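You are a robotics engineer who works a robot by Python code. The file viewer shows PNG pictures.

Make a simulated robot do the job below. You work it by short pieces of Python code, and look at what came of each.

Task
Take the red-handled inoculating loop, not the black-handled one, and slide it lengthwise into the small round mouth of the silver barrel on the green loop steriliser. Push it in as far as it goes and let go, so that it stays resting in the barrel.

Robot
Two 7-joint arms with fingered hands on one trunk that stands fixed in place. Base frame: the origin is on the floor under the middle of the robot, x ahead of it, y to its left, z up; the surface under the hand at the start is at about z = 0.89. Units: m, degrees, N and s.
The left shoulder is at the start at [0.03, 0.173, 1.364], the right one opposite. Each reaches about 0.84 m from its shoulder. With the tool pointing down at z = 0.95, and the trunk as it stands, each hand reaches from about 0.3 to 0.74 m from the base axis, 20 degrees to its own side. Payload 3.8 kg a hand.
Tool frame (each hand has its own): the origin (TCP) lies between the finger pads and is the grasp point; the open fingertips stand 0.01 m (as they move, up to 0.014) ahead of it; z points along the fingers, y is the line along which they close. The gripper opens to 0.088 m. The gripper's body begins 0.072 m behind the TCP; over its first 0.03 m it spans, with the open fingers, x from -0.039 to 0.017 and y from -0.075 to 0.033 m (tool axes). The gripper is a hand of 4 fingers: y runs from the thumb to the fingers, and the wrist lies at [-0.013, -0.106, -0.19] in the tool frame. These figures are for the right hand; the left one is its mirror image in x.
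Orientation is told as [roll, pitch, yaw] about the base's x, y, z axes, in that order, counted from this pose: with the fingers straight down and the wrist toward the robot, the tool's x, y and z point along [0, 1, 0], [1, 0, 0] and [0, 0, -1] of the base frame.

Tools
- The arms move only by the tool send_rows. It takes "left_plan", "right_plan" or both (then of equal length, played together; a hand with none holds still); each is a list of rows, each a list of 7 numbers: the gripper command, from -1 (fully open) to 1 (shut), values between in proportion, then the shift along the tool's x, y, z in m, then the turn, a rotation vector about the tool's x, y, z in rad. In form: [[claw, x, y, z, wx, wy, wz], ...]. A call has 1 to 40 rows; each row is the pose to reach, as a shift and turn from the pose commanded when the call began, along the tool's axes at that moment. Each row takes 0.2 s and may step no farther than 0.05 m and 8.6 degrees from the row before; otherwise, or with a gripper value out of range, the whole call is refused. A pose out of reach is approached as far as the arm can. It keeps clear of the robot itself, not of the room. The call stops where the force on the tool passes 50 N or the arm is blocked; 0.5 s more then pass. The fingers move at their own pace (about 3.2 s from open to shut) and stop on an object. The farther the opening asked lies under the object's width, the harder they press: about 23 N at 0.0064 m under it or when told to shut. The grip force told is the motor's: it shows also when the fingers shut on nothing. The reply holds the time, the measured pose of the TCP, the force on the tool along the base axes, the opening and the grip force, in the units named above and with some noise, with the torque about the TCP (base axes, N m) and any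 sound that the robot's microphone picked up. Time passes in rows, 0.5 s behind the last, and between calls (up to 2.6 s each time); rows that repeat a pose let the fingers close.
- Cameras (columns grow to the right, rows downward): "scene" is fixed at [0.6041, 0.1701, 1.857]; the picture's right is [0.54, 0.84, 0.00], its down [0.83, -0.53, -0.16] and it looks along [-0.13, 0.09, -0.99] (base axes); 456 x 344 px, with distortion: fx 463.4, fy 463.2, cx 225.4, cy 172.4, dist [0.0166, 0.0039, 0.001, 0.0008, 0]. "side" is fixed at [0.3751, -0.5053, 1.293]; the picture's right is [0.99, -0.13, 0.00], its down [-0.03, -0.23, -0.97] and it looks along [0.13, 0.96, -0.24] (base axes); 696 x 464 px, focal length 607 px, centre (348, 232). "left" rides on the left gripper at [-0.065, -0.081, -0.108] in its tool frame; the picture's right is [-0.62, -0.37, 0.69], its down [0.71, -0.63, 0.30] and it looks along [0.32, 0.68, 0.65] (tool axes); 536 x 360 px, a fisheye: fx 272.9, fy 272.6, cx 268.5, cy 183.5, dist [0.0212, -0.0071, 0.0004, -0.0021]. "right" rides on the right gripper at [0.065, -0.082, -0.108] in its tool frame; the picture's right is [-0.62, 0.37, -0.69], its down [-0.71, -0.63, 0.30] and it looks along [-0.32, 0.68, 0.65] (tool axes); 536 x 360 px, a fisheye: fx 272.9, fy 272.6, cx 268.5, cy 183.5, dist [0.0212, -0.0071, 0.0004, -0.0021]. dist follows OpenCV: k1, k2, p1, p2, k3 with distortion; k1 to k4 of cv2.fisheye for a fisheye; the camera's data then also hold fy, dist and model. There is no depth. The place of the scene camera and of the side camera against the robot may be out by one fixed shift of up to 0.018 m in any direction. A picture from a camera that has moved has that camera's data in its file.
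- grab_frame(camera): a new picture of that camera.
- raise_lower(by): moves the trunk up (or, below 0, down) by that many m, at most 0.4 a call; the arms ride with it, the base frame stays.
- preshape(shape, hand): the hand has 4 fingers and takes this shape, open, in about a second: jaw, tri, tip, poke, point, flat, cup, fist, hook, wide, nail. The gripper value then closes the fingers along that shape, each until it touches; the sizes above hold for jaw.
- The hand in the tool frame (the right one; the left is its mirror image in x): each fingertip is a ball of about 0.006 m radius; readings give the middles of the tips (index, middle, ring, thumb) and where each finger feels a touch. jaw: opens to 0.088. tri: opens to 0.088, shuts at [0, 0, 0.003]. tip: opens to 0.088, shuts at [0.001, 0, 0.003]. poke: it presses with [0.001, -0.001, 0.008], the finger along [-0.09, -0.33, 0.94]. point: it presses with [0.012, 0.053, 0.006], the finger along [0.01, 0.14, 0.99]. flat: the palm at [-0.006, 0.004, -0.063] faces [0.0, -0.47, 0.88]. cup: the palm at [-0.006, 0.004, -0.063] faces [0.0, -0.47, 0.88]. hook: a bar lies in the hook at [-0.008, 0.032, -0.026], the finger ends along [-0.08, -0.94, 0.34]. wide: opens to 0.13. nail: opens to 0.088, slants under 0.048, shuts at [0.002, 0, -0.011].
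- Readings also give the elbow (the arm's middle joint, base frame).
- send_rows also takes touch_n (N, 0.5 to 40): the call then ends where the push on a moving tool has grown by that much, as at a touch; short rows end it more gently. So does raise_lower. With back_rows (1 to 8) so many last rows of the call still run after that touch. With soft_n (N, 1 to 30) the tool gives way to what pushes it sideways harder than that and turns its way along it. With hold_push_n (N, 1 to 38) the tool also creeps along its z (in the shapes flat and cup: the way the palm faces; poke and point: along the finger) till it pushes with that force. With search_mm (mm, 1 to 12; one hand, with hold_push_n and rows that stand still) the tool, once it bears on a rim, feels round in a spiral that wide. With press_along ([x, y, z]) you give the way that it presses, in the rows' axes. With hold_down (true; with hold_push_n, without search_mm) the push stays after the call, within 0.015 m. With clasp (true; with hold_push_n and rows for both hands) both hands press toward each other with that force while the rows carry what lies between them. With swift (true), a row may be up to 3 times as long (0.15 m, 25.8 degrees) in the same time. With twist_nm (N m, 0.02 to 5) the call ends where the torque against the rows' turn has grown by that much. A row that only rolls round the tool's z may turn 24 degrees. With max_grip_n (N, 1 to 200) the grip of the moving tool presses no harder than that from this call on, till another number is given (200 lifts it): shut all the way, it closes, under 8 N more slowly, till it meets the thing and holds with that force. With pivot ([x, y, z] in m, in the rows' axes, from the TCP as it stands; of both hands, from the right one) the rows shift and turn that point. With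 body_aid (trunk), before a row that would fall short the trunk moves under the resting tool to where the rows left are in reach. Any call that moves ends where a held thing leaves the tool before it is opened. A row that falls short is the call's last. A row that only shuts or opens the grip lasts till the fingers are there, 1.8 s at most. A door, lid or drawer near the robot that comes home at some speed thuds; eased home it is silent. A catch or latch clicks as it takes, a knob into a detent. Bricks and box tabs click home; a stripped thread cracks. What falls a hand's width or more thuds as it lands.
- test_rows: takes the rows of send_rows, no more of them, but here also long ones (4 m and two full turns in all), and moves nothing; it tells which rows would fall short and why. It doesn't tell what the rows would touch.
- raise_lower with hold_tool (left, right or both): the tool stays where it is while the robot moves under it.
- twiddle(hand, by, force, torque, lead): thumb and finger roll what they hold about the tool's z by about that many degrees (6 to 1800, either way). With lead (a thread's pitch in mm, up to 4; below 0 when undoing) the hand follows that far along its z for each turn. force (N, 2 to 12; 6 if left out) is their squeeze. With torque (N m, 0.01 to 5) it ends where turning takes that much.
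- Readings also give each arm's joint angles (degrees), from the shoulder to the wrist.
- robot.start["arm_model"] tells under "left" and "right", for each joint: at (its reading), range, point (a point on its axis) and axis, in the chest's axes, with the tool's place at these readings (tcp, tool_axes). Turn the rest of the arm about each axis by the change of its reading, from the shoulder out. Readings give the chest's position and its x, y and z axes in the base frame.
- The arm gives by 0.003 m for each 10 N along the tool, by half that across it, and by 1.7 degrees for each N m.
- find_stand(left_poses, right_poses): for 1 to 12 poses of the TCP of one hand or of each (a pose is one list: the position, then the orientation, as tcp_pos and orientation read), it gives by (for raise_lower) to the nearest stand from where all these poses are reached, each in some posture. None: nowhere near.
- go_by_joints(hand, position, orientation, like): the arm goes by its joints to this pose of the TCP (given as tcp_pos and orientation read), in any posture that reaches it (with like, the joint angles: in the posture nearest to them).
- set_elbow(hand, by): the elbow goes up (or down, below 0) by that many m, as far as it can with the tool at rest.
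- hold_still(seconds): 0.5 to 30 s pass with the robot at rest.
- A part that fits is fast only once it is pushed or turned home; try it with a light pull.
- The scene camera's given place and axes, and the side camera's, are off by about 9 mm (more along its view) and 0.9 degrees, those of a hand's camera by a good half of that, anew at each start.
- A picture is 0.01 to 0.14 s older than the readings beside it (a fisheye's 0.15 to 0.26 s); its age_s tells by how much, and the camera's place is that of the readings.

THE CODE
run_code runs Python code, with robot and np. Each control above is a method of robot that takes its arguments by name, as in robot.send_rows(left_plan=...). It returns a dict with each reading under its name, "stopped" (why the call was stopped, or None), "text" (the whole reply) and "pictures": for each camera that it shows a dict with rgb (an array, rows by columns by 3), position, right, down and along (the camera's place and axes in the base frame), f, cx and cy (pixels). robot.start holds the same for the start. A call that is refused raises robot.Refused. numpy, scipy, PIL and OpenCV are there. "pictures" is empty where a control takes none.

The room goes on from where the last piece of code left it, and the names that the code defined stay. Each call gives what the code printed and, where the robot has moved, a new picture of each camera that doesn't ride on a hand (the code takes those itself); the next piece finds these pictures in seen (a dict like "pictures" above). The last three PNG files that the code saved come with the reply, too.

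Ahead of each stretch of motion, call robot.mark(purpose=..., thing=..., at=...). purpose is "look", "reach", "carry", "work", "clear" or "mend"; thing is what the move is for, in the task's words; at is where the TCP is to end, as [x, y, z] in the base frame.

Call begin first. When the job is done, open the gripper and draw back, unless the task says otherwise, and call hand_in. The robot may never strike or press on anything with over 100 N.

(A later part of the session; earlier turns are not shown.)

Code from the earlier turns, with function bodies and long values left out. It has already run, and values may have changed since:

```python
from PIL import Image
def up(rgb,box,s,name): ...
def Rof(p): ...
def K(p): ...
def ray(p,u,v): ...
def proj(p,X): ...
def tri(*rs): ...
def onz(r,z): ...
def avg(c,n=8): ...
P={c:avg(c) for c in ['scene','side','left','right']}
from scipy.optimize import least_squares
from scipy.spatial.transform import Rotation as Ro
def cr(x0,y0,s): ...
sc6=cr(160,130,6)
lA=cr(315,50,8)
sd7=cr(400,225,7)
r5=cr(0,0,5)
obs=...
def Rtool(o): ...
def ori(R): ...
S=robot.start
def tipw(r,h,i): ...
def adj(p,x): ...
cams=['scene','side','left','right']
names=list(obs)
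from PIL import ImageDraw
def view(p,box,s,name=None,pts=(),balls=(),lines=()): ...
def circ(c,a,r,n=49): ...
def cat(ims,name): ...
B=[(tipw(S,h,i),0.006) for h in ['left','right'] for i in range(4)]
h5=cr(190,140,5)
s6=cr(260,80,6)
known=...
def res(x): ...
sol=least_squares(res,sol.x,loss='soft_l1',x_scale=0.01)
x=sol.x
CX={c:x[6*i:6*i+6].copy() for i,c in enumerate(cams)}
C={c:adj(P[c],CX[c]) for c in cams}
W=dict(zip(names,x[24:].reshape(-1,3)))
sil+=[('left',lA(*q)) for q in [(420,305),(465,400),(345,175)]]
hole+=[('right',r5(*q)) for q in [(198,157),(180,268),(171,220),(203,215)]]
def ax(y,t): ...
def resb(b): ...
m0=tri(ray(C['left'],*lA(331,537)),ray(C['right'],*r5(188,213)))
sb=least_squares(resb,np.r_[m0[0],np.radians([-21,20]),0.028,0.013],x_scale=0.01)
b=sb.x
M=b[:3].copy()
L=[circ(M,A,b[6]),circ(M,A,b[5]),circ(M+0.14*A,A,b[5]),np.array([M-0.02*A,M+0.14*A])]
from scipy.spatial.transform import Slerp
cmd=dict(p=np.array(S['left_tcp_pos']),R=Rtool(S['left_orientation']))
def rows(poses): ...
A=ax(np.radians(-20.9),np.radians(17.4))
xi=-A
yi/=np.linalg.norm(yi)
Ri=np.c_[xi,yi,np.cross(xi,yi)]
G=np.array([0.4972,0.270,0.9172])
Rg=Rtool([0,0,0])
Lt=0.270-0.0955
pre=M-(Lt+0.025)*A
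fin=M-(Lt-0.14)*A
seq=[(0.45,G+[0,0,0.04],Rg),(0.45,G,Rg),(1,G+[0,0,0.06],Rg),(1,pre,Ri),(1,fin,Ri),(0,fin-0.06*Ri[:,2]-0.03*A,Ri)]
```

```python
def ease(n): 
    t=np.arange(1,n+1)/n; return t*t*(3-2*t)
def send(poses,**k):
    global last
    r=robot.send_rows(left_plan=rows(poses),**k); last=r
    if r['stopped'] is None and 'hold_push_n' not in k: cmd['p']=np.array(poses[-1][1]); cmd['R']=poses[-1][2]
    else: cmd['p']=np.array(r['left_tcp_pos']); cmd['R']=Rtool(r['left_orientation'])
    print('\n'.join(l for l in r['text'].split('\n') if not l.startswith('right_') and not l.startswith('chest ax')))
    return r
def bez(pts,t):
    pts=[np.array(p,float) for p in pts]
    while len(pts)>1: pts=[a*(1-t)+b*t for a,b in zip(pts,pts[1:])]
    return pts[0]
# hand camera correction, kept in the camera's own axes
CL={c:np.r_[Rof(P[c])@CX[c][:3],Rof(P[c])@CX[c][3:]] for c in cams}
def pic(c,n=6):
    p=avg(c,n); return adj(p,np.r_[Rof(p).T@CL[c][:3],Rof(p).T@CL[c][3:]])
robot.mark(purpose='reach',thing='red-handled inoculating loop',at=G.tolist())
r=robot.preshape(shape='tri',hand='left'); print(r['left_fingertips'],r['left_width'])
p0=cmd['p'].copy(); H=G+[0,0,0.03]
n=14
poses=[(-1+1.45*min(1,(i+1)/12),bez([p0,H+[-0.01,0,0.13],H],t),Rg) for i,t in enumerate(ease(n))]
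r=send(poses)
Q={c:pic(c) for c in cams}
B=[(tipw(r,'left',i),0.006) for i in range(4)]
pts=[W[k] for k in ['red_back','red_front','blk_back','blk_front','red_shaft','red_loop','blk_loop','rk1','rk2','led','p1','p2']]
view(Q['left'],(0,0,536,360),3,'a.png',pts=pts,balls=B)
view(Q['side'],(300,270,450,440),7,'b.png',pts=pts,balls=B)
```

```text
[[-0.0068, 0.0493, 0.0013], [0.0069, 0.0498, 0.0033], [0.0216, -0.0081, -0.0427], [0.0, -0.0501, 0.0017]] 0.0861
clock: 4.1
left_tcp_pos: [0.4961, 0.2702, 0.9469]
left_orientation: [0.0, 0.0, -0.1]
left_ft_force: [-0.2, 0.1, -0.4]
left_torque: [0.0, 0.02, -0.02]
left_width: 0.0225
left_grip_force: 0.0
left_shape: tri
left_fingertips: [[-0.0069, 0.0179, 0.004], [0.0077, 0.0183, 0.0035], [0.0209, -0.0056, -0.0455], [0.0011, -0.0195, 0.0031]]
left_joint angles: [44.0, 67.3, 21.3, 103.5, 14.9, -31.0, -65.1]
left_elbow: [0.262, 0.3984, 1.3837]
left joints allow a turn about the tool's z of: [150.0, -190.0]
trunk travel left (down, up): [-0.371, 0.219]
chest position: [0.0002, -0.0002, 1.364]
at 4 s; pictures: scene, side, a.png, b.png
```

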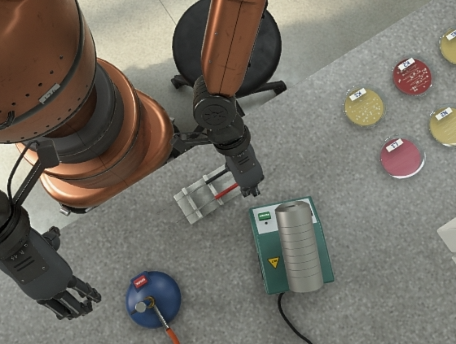

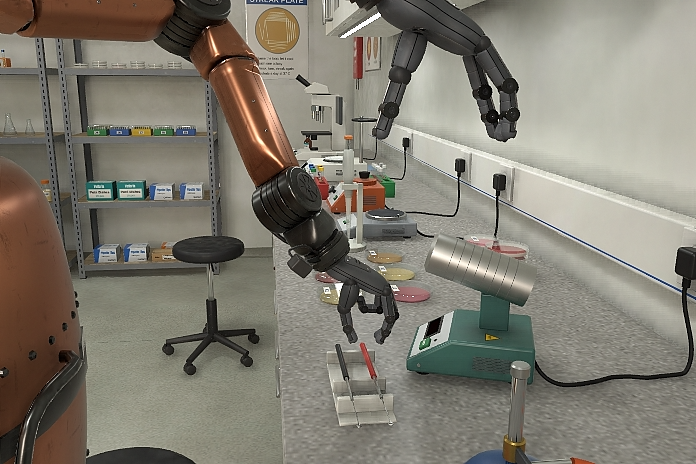

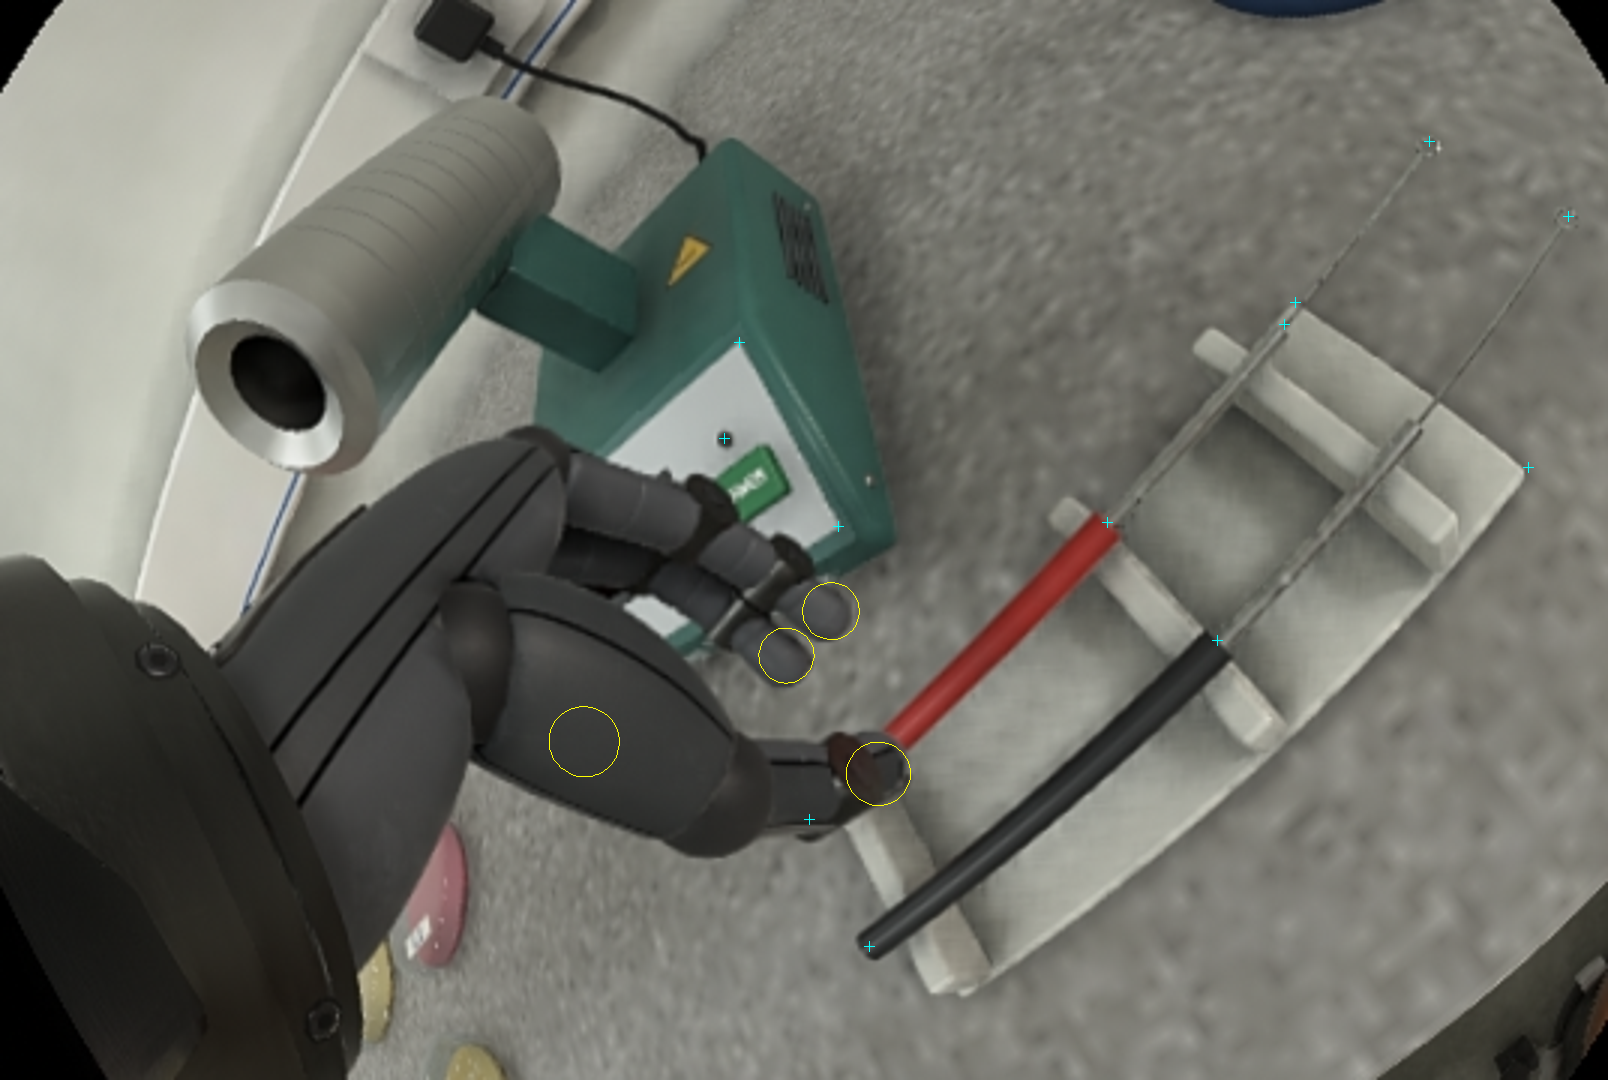

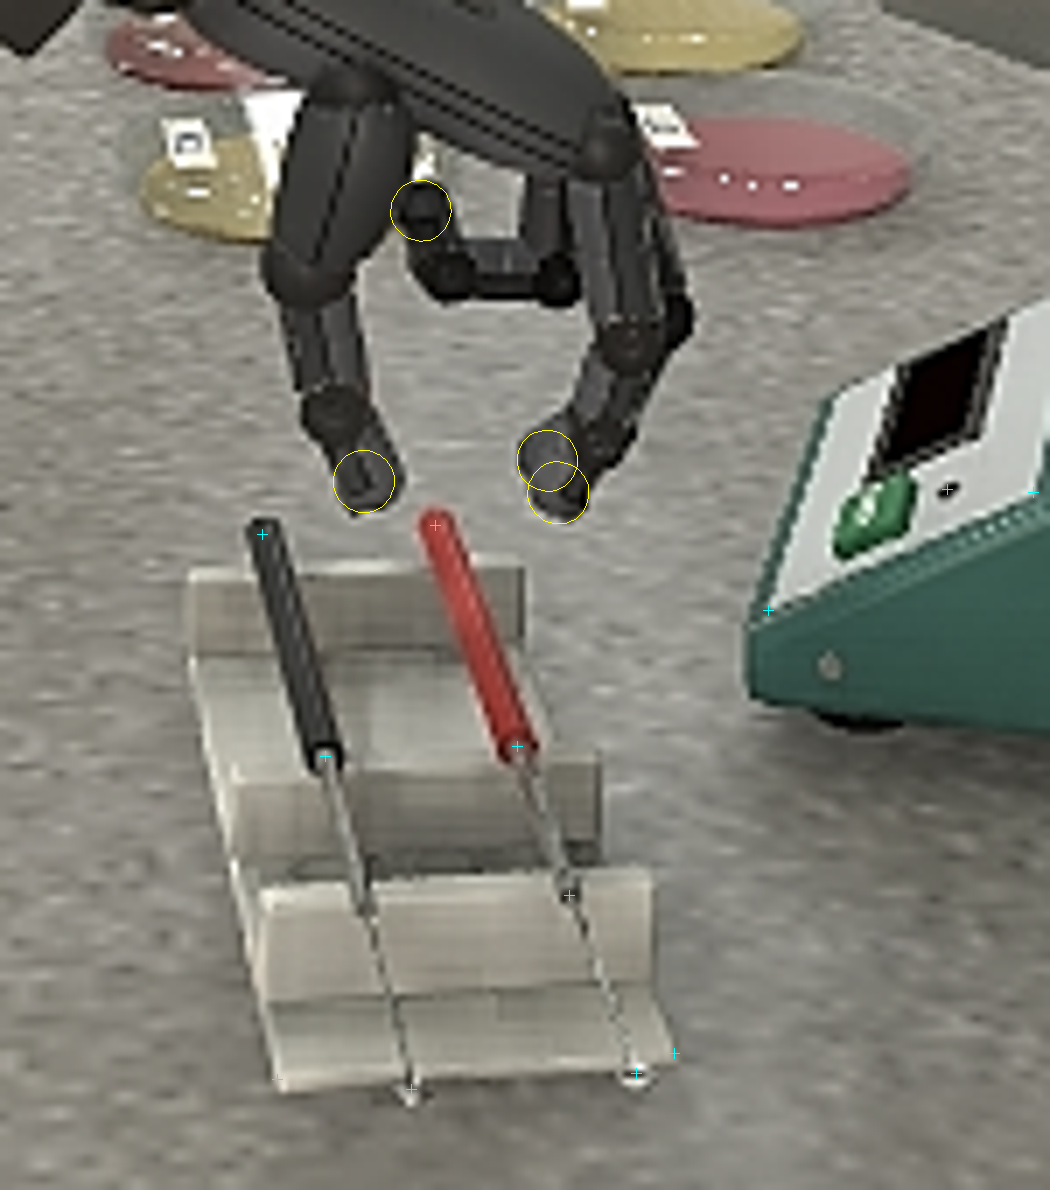

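```python
G=np.array([0.4985,0.270,0.9185])
robot.mark(purpose='reach',thing='red-handled inoculating loop',at=G.tolist())
p0=cmd['p'].copy()
poses=[(0.45,p0+(G-p0)*t,Rg) for t in ease(5)]+[(0.45,G,Rg),(1,G,Rg)]
r=send(poses,max_grip_n=12)
Q={c:pic(c) for c in cams}
B=[(tipw(r,'left',i),0.006) for i in range(4)]
view(Q['left'],(0,0,536,360),3,'a.png',pts=pts,balls=B)
view(Q['side'],(300,270,450,440),7,'b.png',pts=pts,balls=B)
```

```text
clock: 7.2
left_tcp_pos: [0.4985, 0.2703, 0.9177]
left_orientation: [0.0, 0.0, 0.0]
left_ft_force: [0.4, 0.1, 0.1]
left_mean force: [0.12, 0.07, 0.11]
left_torque: [0.02, 0.0, 0.02]
left_width: 0.0025
left_grip_force: 11.8
left_shape: tri
left_fingertips: [[-0.0077, 0.0051, 0.0023], [0.0061, 0.0066, 0.003], [0.0204, -0.006, -0.0499], [0.0004, -0.0097, 0.001]]
left_touch: [[-0.0071, 0.0017, 0.002], [0.0076, 0.0045, 0.0007], -, [-0.0006, -0.005, 0.0016]]
left_joint angles: [45.2, 72.4, 21.6, 99.1, 12.8, -31.1, -66.1]
left_elbow: [0.261, 0.3983, 1.3517]
left joints allow a turn about the tool's z of: [120.0, -160.0]
trunk travel left (down, up): [-0.371, 0.219]
chest position: [0.0002, -0.0002, 1.3638]
at 7 s; pictures: scene, side, a.png, b.png
```

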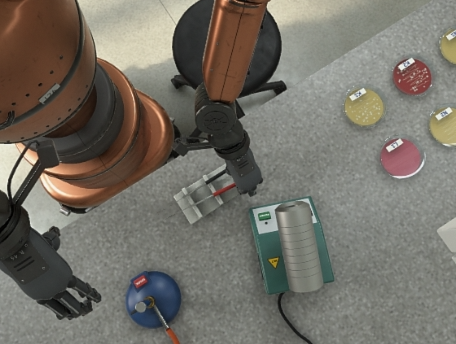

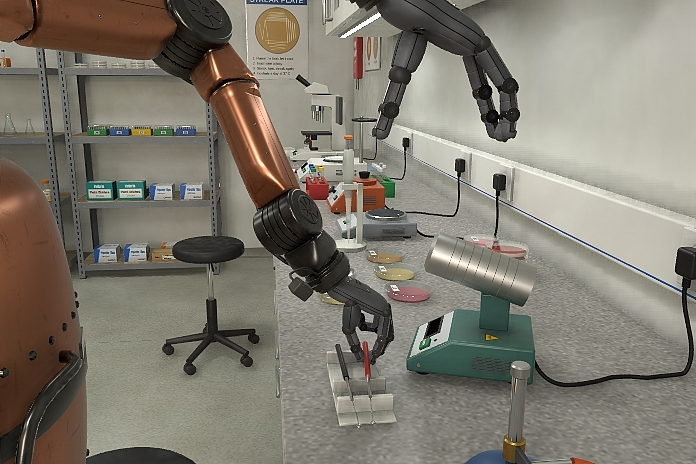

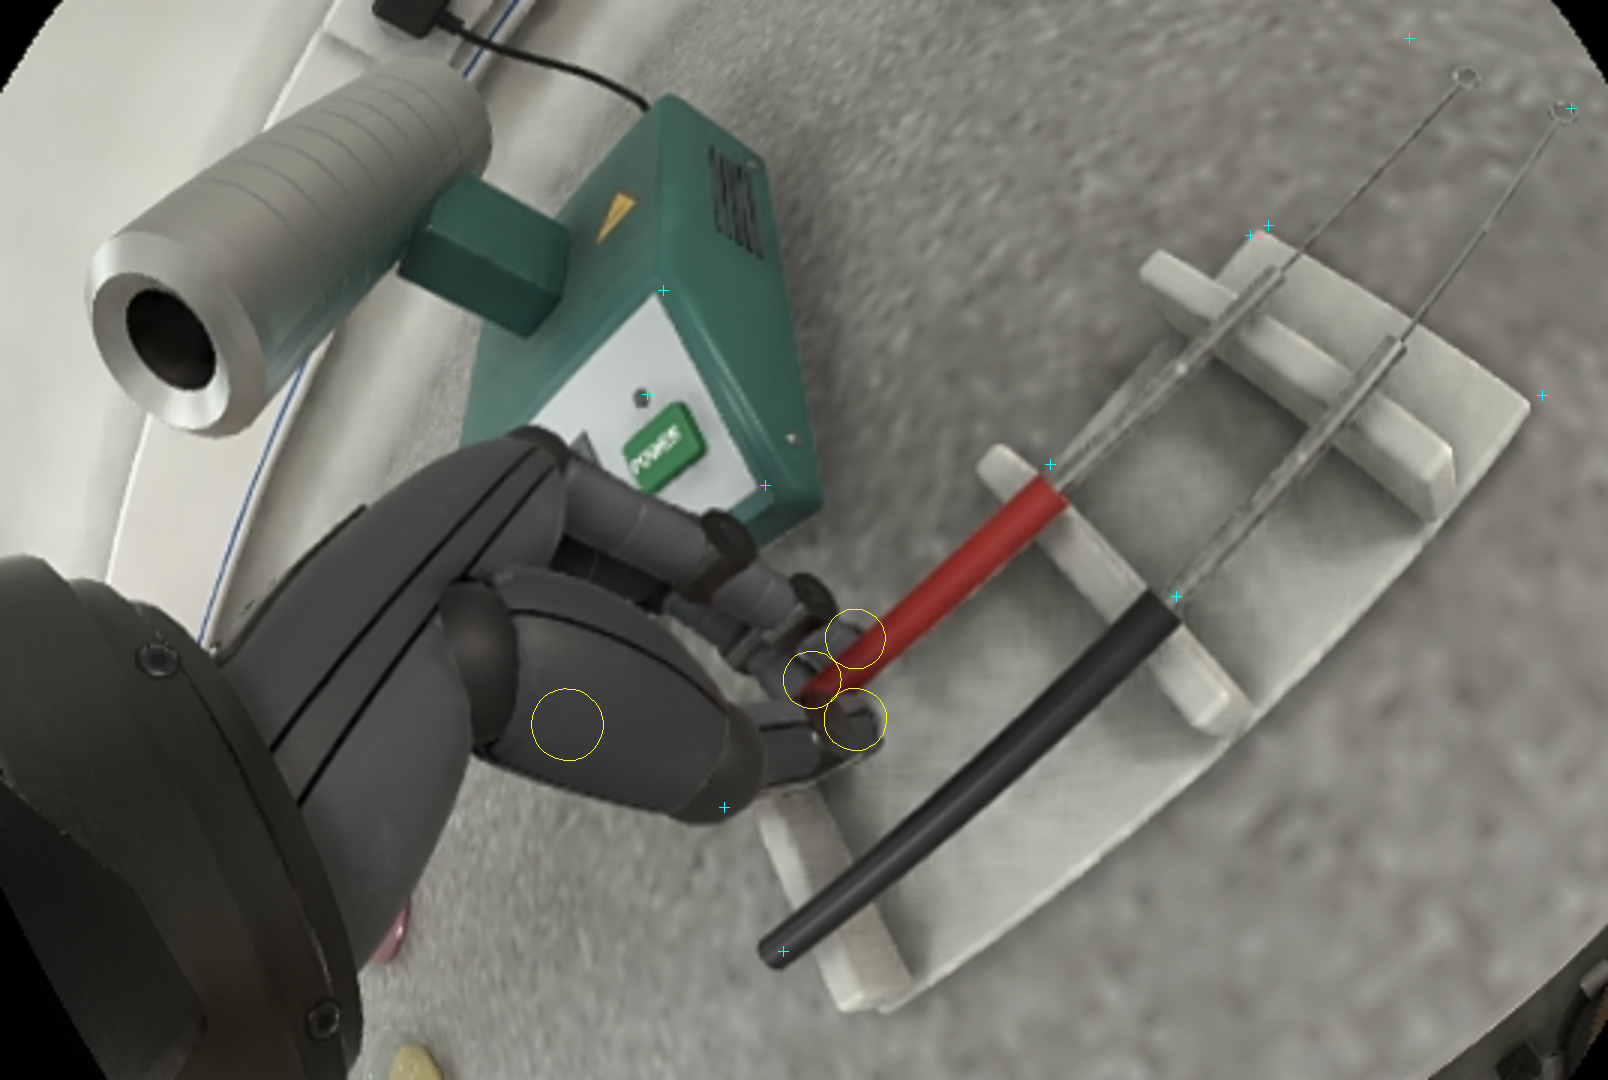

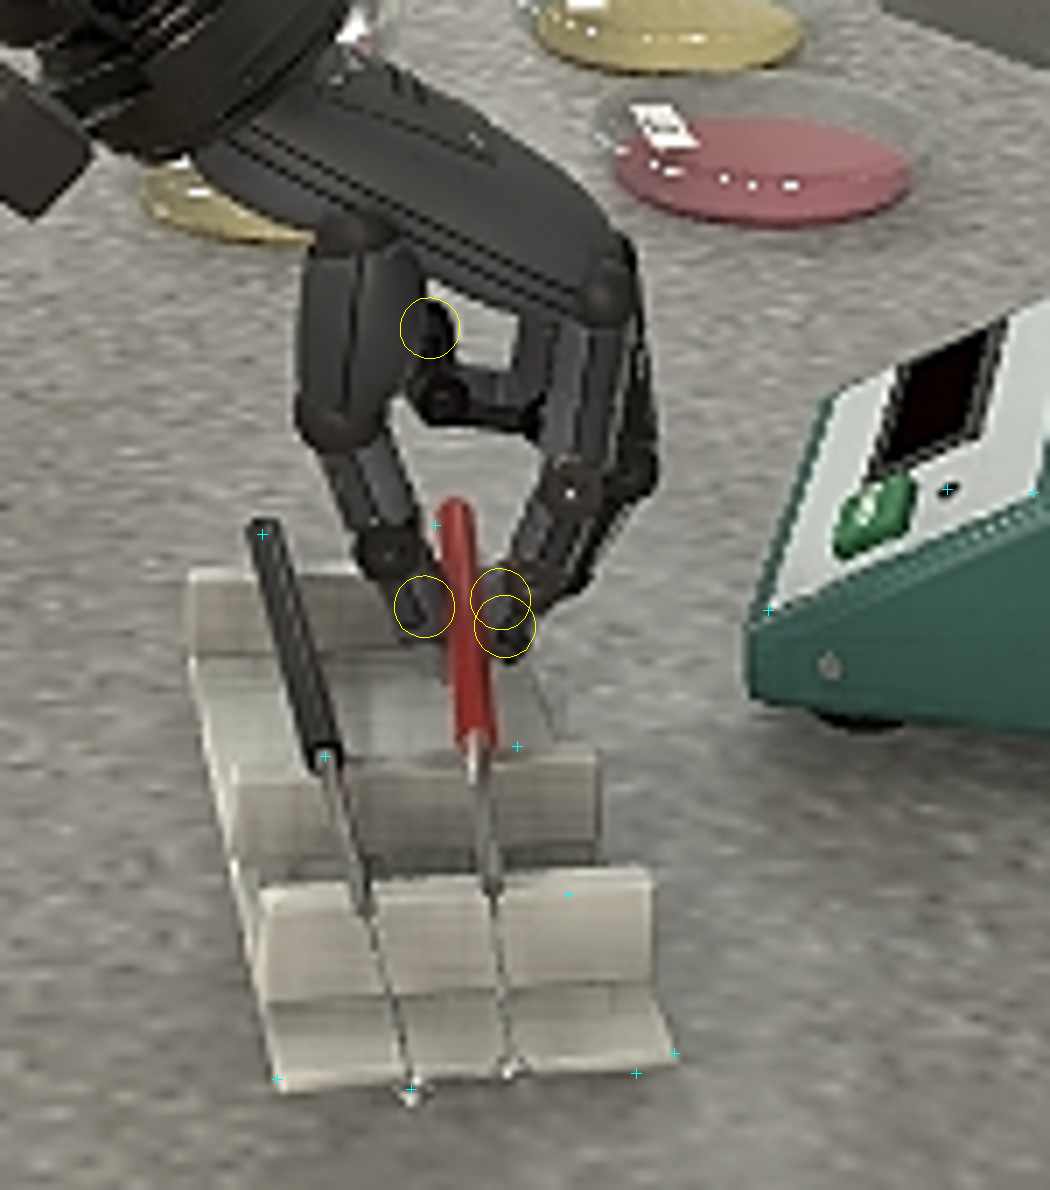

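```python
l3=cr(0,0,3); s7=cr(300,270,7)
pm=np.array(r['left_tcp_pos']);Rm=Rtool(r['left_orientation'])
T={}
for k,a,b_ in [('loop',(1465,76),(510,1070)),('shaft',(1277,272),(492,888)),('front',(1056,490),(476,740))]:
    X,e=tri(ray(Q['left'],*l3(*a)),ray(Q['side'],*s7(*b_))); T[k]=Rm.T@(X-pm); print(k,X,e,T[k])
dl=T['loop']-T['front']; dl/=np.linalg.norm(dl); print(dl)
def align(dl):
    v=np.cross(dl,[-1,0,0]); return Ri@Ro.from_rotvec(v/np.linalg.norm(v)*np.arcsin(np.linalg.norm(v))).as_matrix()
R1=align(dl); tip=T['loop']+0.003*dl
pre=M-0.03*A-R1@tip; print(ori(R1),pre,R1@dl,A)
p0=cmd['p'].copy(); sl=Slerp([0,1],Ro.from_matrix([cmd['R'],R1]))
n=22; poses=[]
for t in ease(n):
    s=np.clip((t-0.1)/0.9,0,1); s=0.5*s+0.5*s*s*(3-2*s)
    poses.append((1,bez([p0,p0+[0,0,0.10],pre+[0.0,-0.02,-0.02],pre],t),sl(s).as_matrix()))
for g,p,R in poses: print(p,ori(R).round(1),p+R@tip, round(float((p+R@tip-M)@A),3))
print(robot.test_rows(left_plan=rows(poses+[(1,pre+0.17*A,R1)]))['text'])
```

```text
loop [0.4793 0.1032 0.9163] [0.0021, 0.0021] [-0.1671 -0.0192  0.0014]
shaft [0.4851 0.1593 0.9172] [0.0015, 0.0015] [-0.111  -0.0134  0.0005]
front [0.4905 0.2133 0.9172] [0.0008, 0.0008] [-0.057  -0.008   0.0005]
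[-0.9949 -0.101   0.0082]
[16.8461 -1.7084 74.6414] [0.4176 0.3782 1.1149] [ 0.8915 -0.3404 -0.299 ] [ 0.8915 -0.3404 -0.299 ]
[0.4985 0.27   0.9203] [0. 0. 0.] [0.479  0.1    0.9189] 0.007
[0.4984 0.2701 0.9254] [0. 0. 0.] [0.4789 0.1001 0.924 ] 0.005
[0.4979 0.2707 0.9335] [0. 0. 0.] [0.4784 0.1006 0.9321] 0.002
[0.4968 0.2719 0.9441] [0. 0. 0.] [0.4773 0.1019 0.9427] -0.002
[0.4947 0.2742 0.9566] [0.3 0.2 1.4] [0.4794 0.1038 0.9544] -0.005
[0.4914 0.2779 0.9707] [0.9 0.5 4.3] [0.4846 0.1069 0.9668] -0.005
[0.4868 0.283  0.9858] [1.8 0.9 8.2] [0.4915 0.112  0.9794] -0.004
[0.481  0.2897 1.0014] [ 2.9  1.3 13. ] [0.5    0.1198 0.9919] -0.003
[0.474  0.2977 1.017 ] [ 4.2  1.7 18.8] [0.5098 0.1308 1.0037] -0.002
[0.4663 0.3068 1.0322] [ 5.8  2.  25.3] [0.5202 0.1453 1.0144] -0.0
[0.4581 0.3166 1.0467] [ 7.5  2.1 32.2] [0.5306 0.1633 1.024 ] -0.0
[0.4499 0.3267 1.06  ] [ 9.2  1.9 39.3] [0.5401 0.184  1.0322] -0.001
[0.4421 0.3367 1.072 ] [10.8  1.6 46.2] [0.5482 0.2064 1.0393] -0.004
[0.4352 0.346  1.0825] [12.3  1.1 52.6] [0.5545 0.2291 1.0453] -0.008
[0.4293 0.3543 1.0913] [13.6  0.6 58.3] [0.5592 0.2507 1.0502] -0.012
[0.4247 0.3614 1.0985] [14.6 -0.  63.2] [0.5624 0.2699 1.0542] -0.017
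[0.4215 0.3672 1.1041] [15.4 -0.5 67.1] [0.5647 0.2859 1.0574] -0.021
[0.4194 0.3716 1.1084] [16.  -1.  70.1] [0.5663 0.2985 1.0598] -0.025
[0.4182 0.3747 1.1114] [16.4 -1.3 72.2] [0.5676 0.3075 1.0616] -0.027
[0.4178 0.3767 1.1134] [16.7 -1.5 73.6] [0.5685 0.3135 1.0628] -0.029
[0.4176 0.3779 1.1145] [16.8 -1.7 74.4] [0.5692 0.3168 1.0635] -0.03
[0.4176 0.3782 1.1149] [16.8 -1.7 74.6] [0.5694 0.3179 1.0637] -0.03
every row is in reach
left fingertips at the last pose, as now bent (base frame): [[0.577, 0.323, 1.059], [0.565, 0.328, 1.063], [0.562, 0.314, 1.117], [0.566, 0.311, 1.062]]
at 7 s; pictures: scene, side
```

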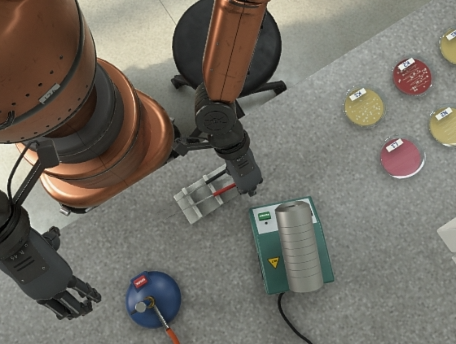

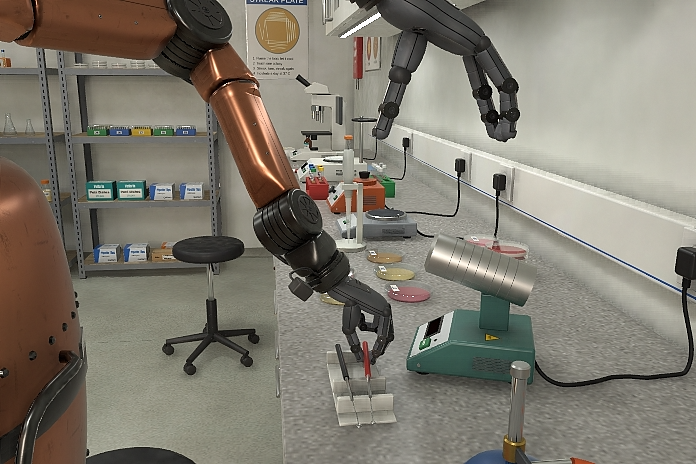

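```python
n=20; poses=[]
for t in ease(n):
    s=np.clip((t-0.1)/0.9,0,1); s=0.5*s+0.5*s*s*(3-2*s)
    poses.append((1,bez([p0,p0+[0,0,0.10],pre+[-0.012,-0.02,-0.02],pre],t),sl(s).as_matrix()))
robot.mark(purpose='carry',thing='red-handled inoculating loop',at=pre.tolist())
r=send(poses)
def look(r):
    global Q,pm,Rm
    Q={c:pic(c) for c in cams}
    pm=np.array(r['left_tcp_pos']);Rm=Rtool(r['left_orientation'])
    pts=[pm+Rm@T[k] for k in T]; L=[circ(M,A,0.0146)]
    view(Q['left'],(236,0,536,280),4,'a.png',pts=pts,lines=L)
    view(Q['side'],(280,160,480,300),7,'b.png',pts=pts,lines=L)
    cat([view(Q['right'],(0,0,110,130),7,pts=pts,lines=L),view(Q['scene'],(240,90,340,240),7,pts=pts,lines=L)],'c.png')
look(r)
```

```text
clock: 11.5
left_tcp_pos: [0.4186, 0.3765, 1.1138]
left_orientation: [17.1, -1.5, 74.4]
left_ft_force: [0.4, 0.2, -0.8]
left_torque: [-0.02, 0.0, 0.02]
left_width: 0.0005
left_grip_force: 7.3
left_shape: tri
left_fingertips: [[-0.0064, 0.0022, 0.0031], [0.0067, 0.0027, 0.0006], [0.0208, -0.0038, -0.0553], [-0.0001, -0.0032, 0.0007]]
left_touch: [[-0.0087, 0.0036, -0.0111], -, -, -]
left_joint angles: [32.1, 45.2, 22.6, 109.9, 86.4, -73.6, -55.5]
left_elbow: [0.2527, 0.358, 1.5141]
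left joints allow a turn about the tool's z of: [70.0, -290.0]
trunk travel left (down, up): [-0.371, 0.219]
chest position: [0.0003, -0.0002, 1.3646]
at 12 s; pictures: scene, side, a.png, b.png, c.png
```

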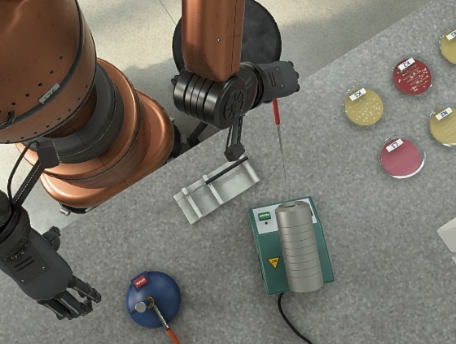

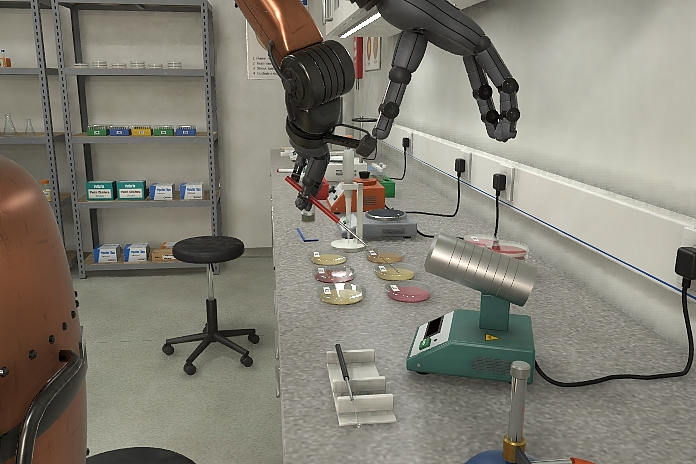

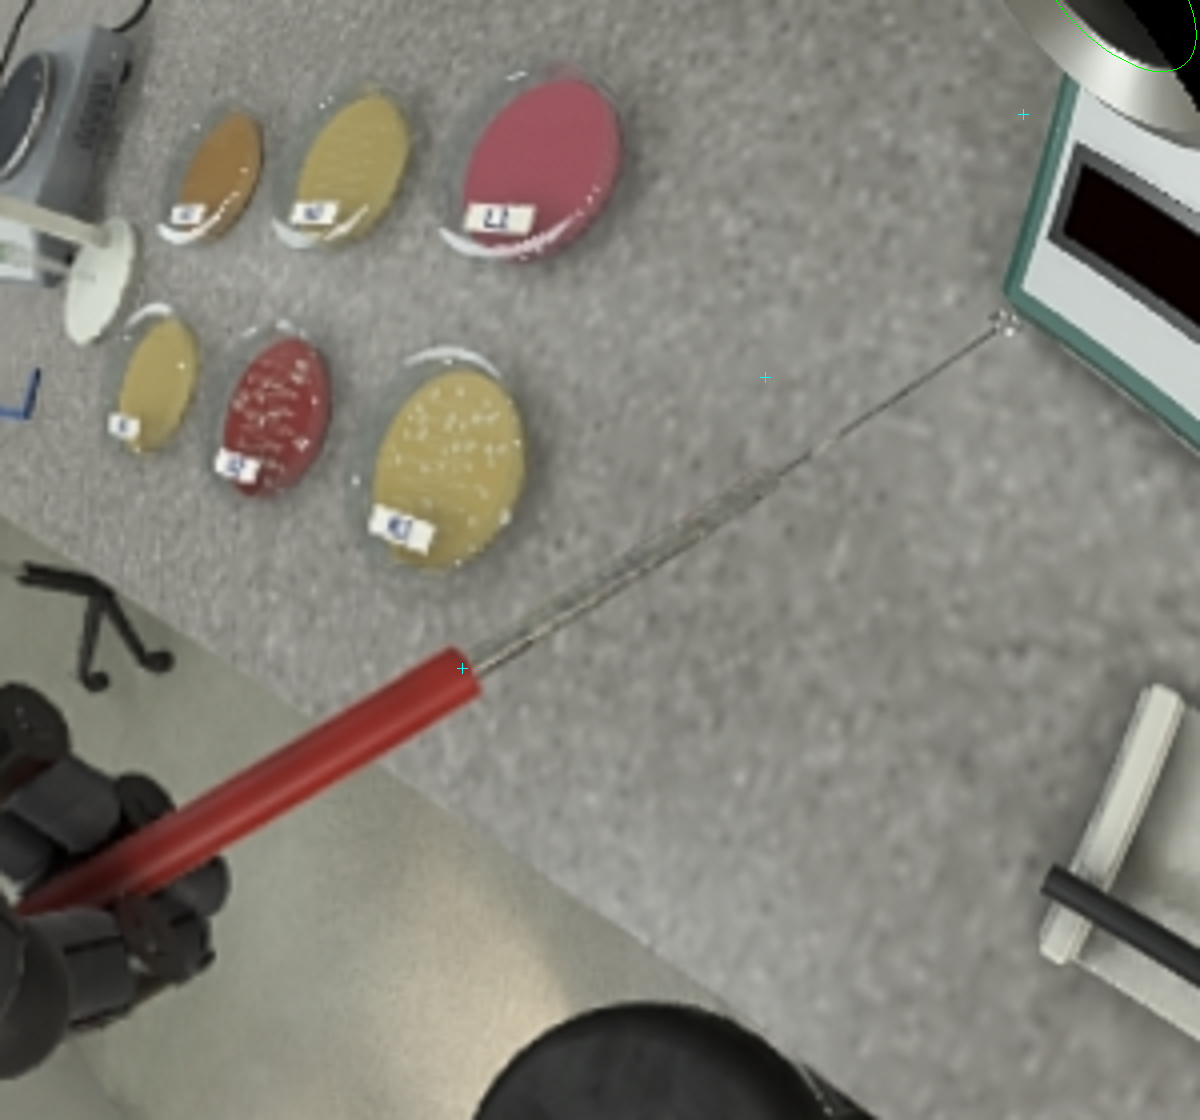

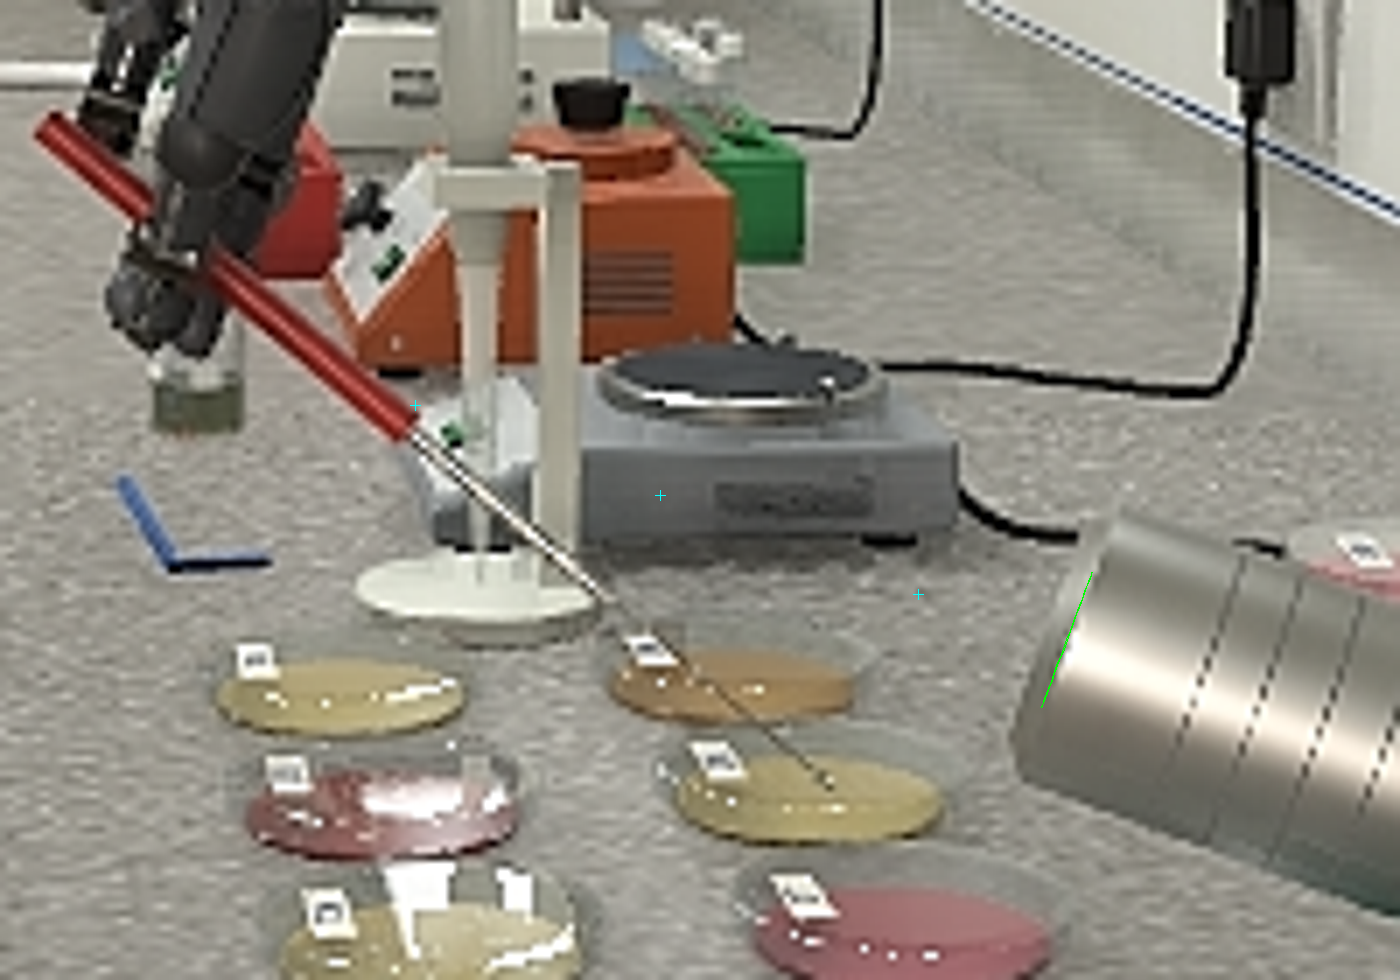

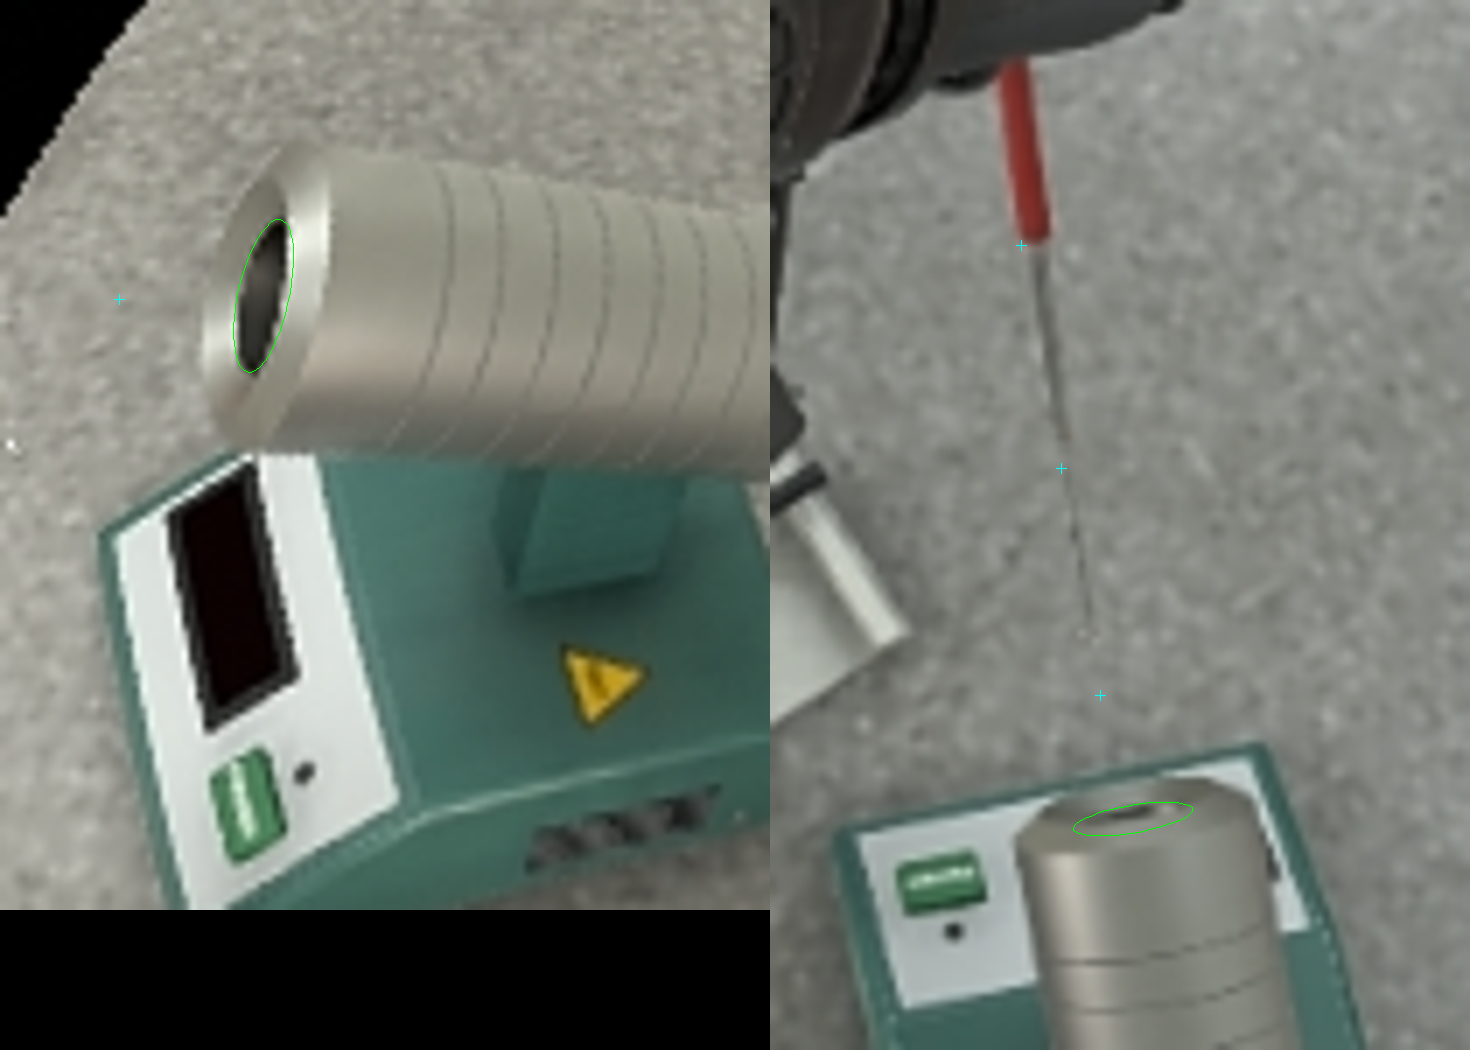

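```python
l4=cr(236,0,4); sB=cr(280,160,7); scB=cr(240,90,7); r7=cr(0,0,7)
o2={'loop':dict(left=l4(1005,322),side=sB(830,783),scene=scB(1092-770,634),right=r7(10,444)),
'shaft':dict(left=l4(778,475),side=sB(612,603)),
'front':dict(left=l4(466,670),side=sB(407,427),scene=scB(1036-770,240))}
Wn={}
for k,o in o2.items():
    X,e=tri(*[ray(Q[c],*uv) for c,uv in o.items()]); Wn[k]=X; T[k]=Rm.T@(X-pm); print(k,X,e,T[k])
    if 'scene' in o: print('  fixed only',tri(*[ray(Q[c],*o[c]) for c in ['scene','side']]))
dw=Wn['loop']-Wn['front']; print(np.linalg.norm(dw)); dw/=np.linalg.norm(dw); dl=Rm.T@dw
print(dw,np.degrees(np.arctan2(dw[1],dw[0])),np.degrees(np.arcsin(dw[2])),dl)
T['back']=T['front']-0.1*dl; print(T)
B=[(tipw(r,'left',i),0.006) for i in range(4)]
view(Q['side'],(275,140,355,230),12,'a.png',pts=[pm+Rm@T['back']],balls=B)
q=dict(Q['left']); q['rgb']=(255*(q['rgb']/255.)**0.6).astype(np.uint8)
view(q,(170,140,370,310),6,'b.png',pts=[pm+Rm@T['back']],balls=B)
```

```text
loop [0.5513 0.3311 1.0193] [0.001, 0.0017, 0.0009, 0.0017] [-0.1616 -0.0105  0.0489]
  fixed only (array([0.5517, 0.331 , 1.0191]), [0.0013, 0.0013])
shaft [0.509  0.3443 1.0555] [0.0002, 0.0002] [-0.1086 -0.0082  0.0274]
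front [0.4679 0.3596 1.0905] [0.0003, 0.0004, 0.0005] [-0.0566 -0.0036  0.0069]
  fixed only (array([0.468 , 0.3598, 1.0906]), [0.0004, 0.0004])
0.11328797720555439
[ 0.736  -0.2517 -0.6285] -18.878099765006525 -38.940754441465636 [-0.9266 -0.0609  0.3711]
{'loop': array([-0.1616, -0.0105,  0.0489]), 'shaft': array([-0.1086, -0.0082,  0.0274]), 'front': array([-0.0566, -0.0036,  0.0069]), 'back': array([ 0.0361,  0.0024, -0.0302])}
at 12 s; pictures: a.png, b.png
```

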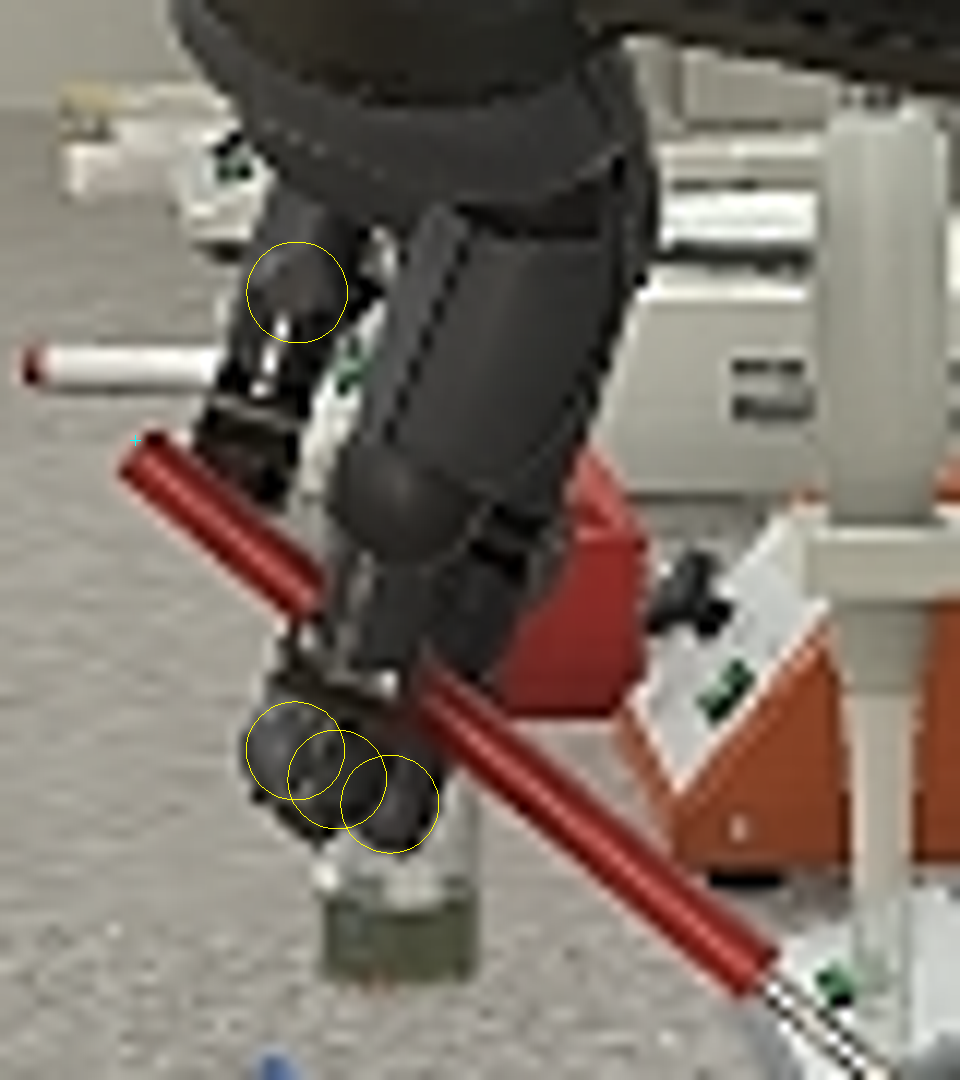

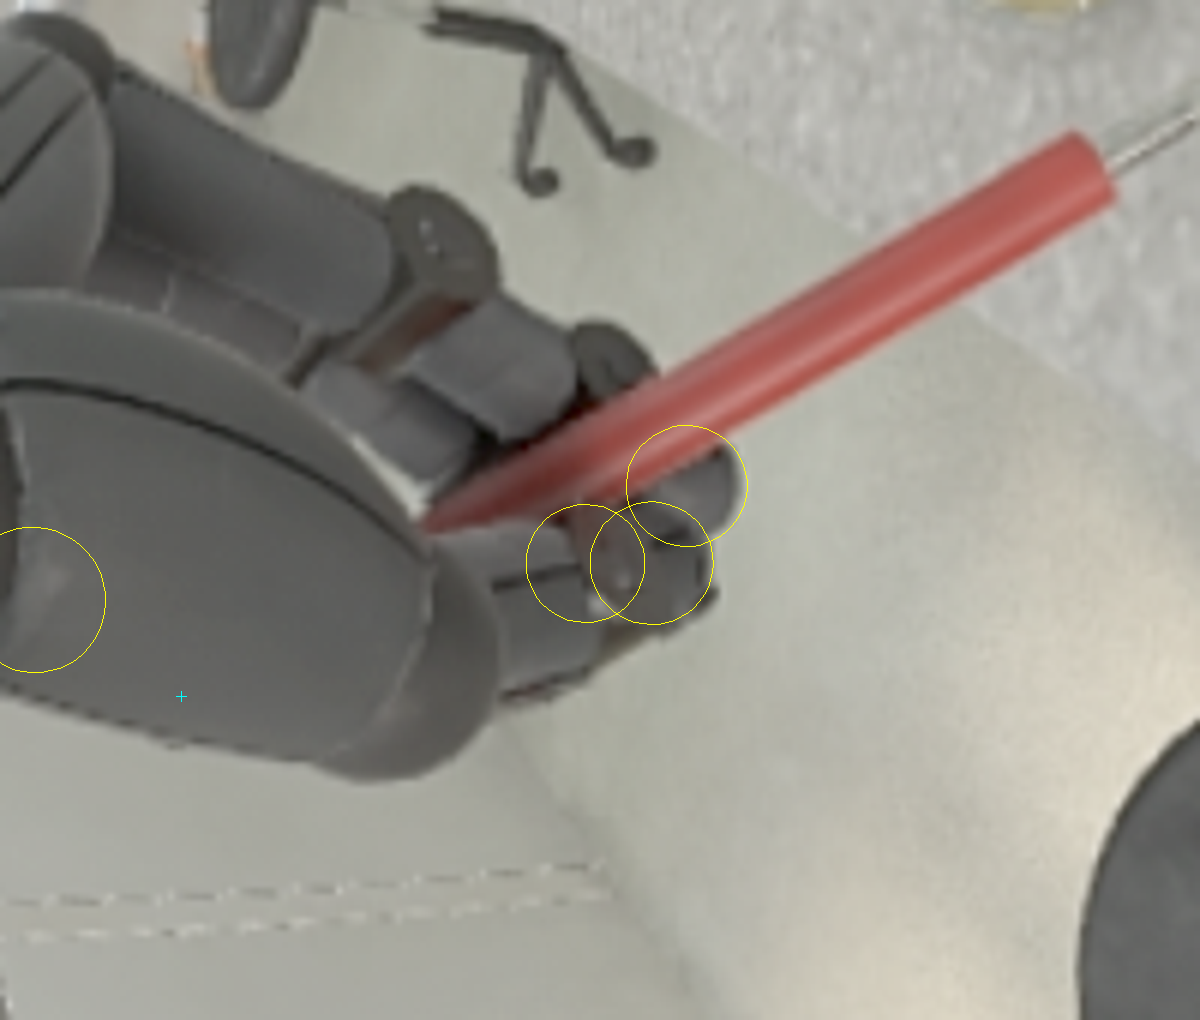

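```python
v=np.cross(dw,A); R2=Ro.from_rotvec(v/np.linalg.norm(v)*np.arcsin(np.linalg.norm(v))).as_matrix()@Rm
tip=T['loop']+0.003*dl
pre2=M-0.018*A-R2@tip; print(ori(R2),pre2)
p0=cmd['p'].copy(); sl=Slerp([0,1],Ro.from_matrix([cmd['R'],R2]))
poses=[(1,p0+(pre2-p0)*t,sl(t).as_matrix()) for t in ease(9)]
tr=robot.test_rows(left_plan=rows(poses+[(1,pre2+0.16*A,R2)]))['text']; print(tr)
if 'every row is in reach' in tr:
    robot.mark(purpose='carry',thing='red-handled inoculating loop',at=pre2.tolist())
    r=send(poses); look(r)
```

```text
[-4.3433  0.7327 72.9904] [0.423  0.3736 1.0974]
every row is in reach
left fingertips at the last pose, as now bent (base frame): [[0.573, 0.318, 1.047], [0.56, 0.323, 1.048], [0.541, 0.322, 1.103], [0.565, 0.315, 1.048]]
clock: 13.6
left_tcp_pos: [0.4231, 0.3724, 1.0975]
left_orientation: [-4.3, 0.9, 73.1]
left_ft_force: [-0.2, 1.1, 0.4]
left_torque: [0.01, 0.01, -0.01]
left_width: 0.0005
left_grip_force: 7.1
left_shape: tri
left_fingertips: [[-0.0064, 0.0022, 0.0031], [0.0067, 0.0027, 0.0006], [0.0208, -0.0038, -0.0553], [-0.0001, -0.0032, 0.0007]]
left_touch: [[-0.0085, 0.0025, -0.0103], -, -, -]
left_joint angles: [40.5, 40.5, 23.3, 122.1, 65.4, -57.6, -31.5]
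left_elbow: [0.2174, 0.3854, 1.5279]
left joints allow a turn about the tool's z of: [270.0, -300.0]
trunk travel left (down, up): [-0.371, 0.219]
chest position: [0.0003, -0.0002, 1.3646]
at 14 s; pictures: scene, side, a.png, b.png, c.png
```

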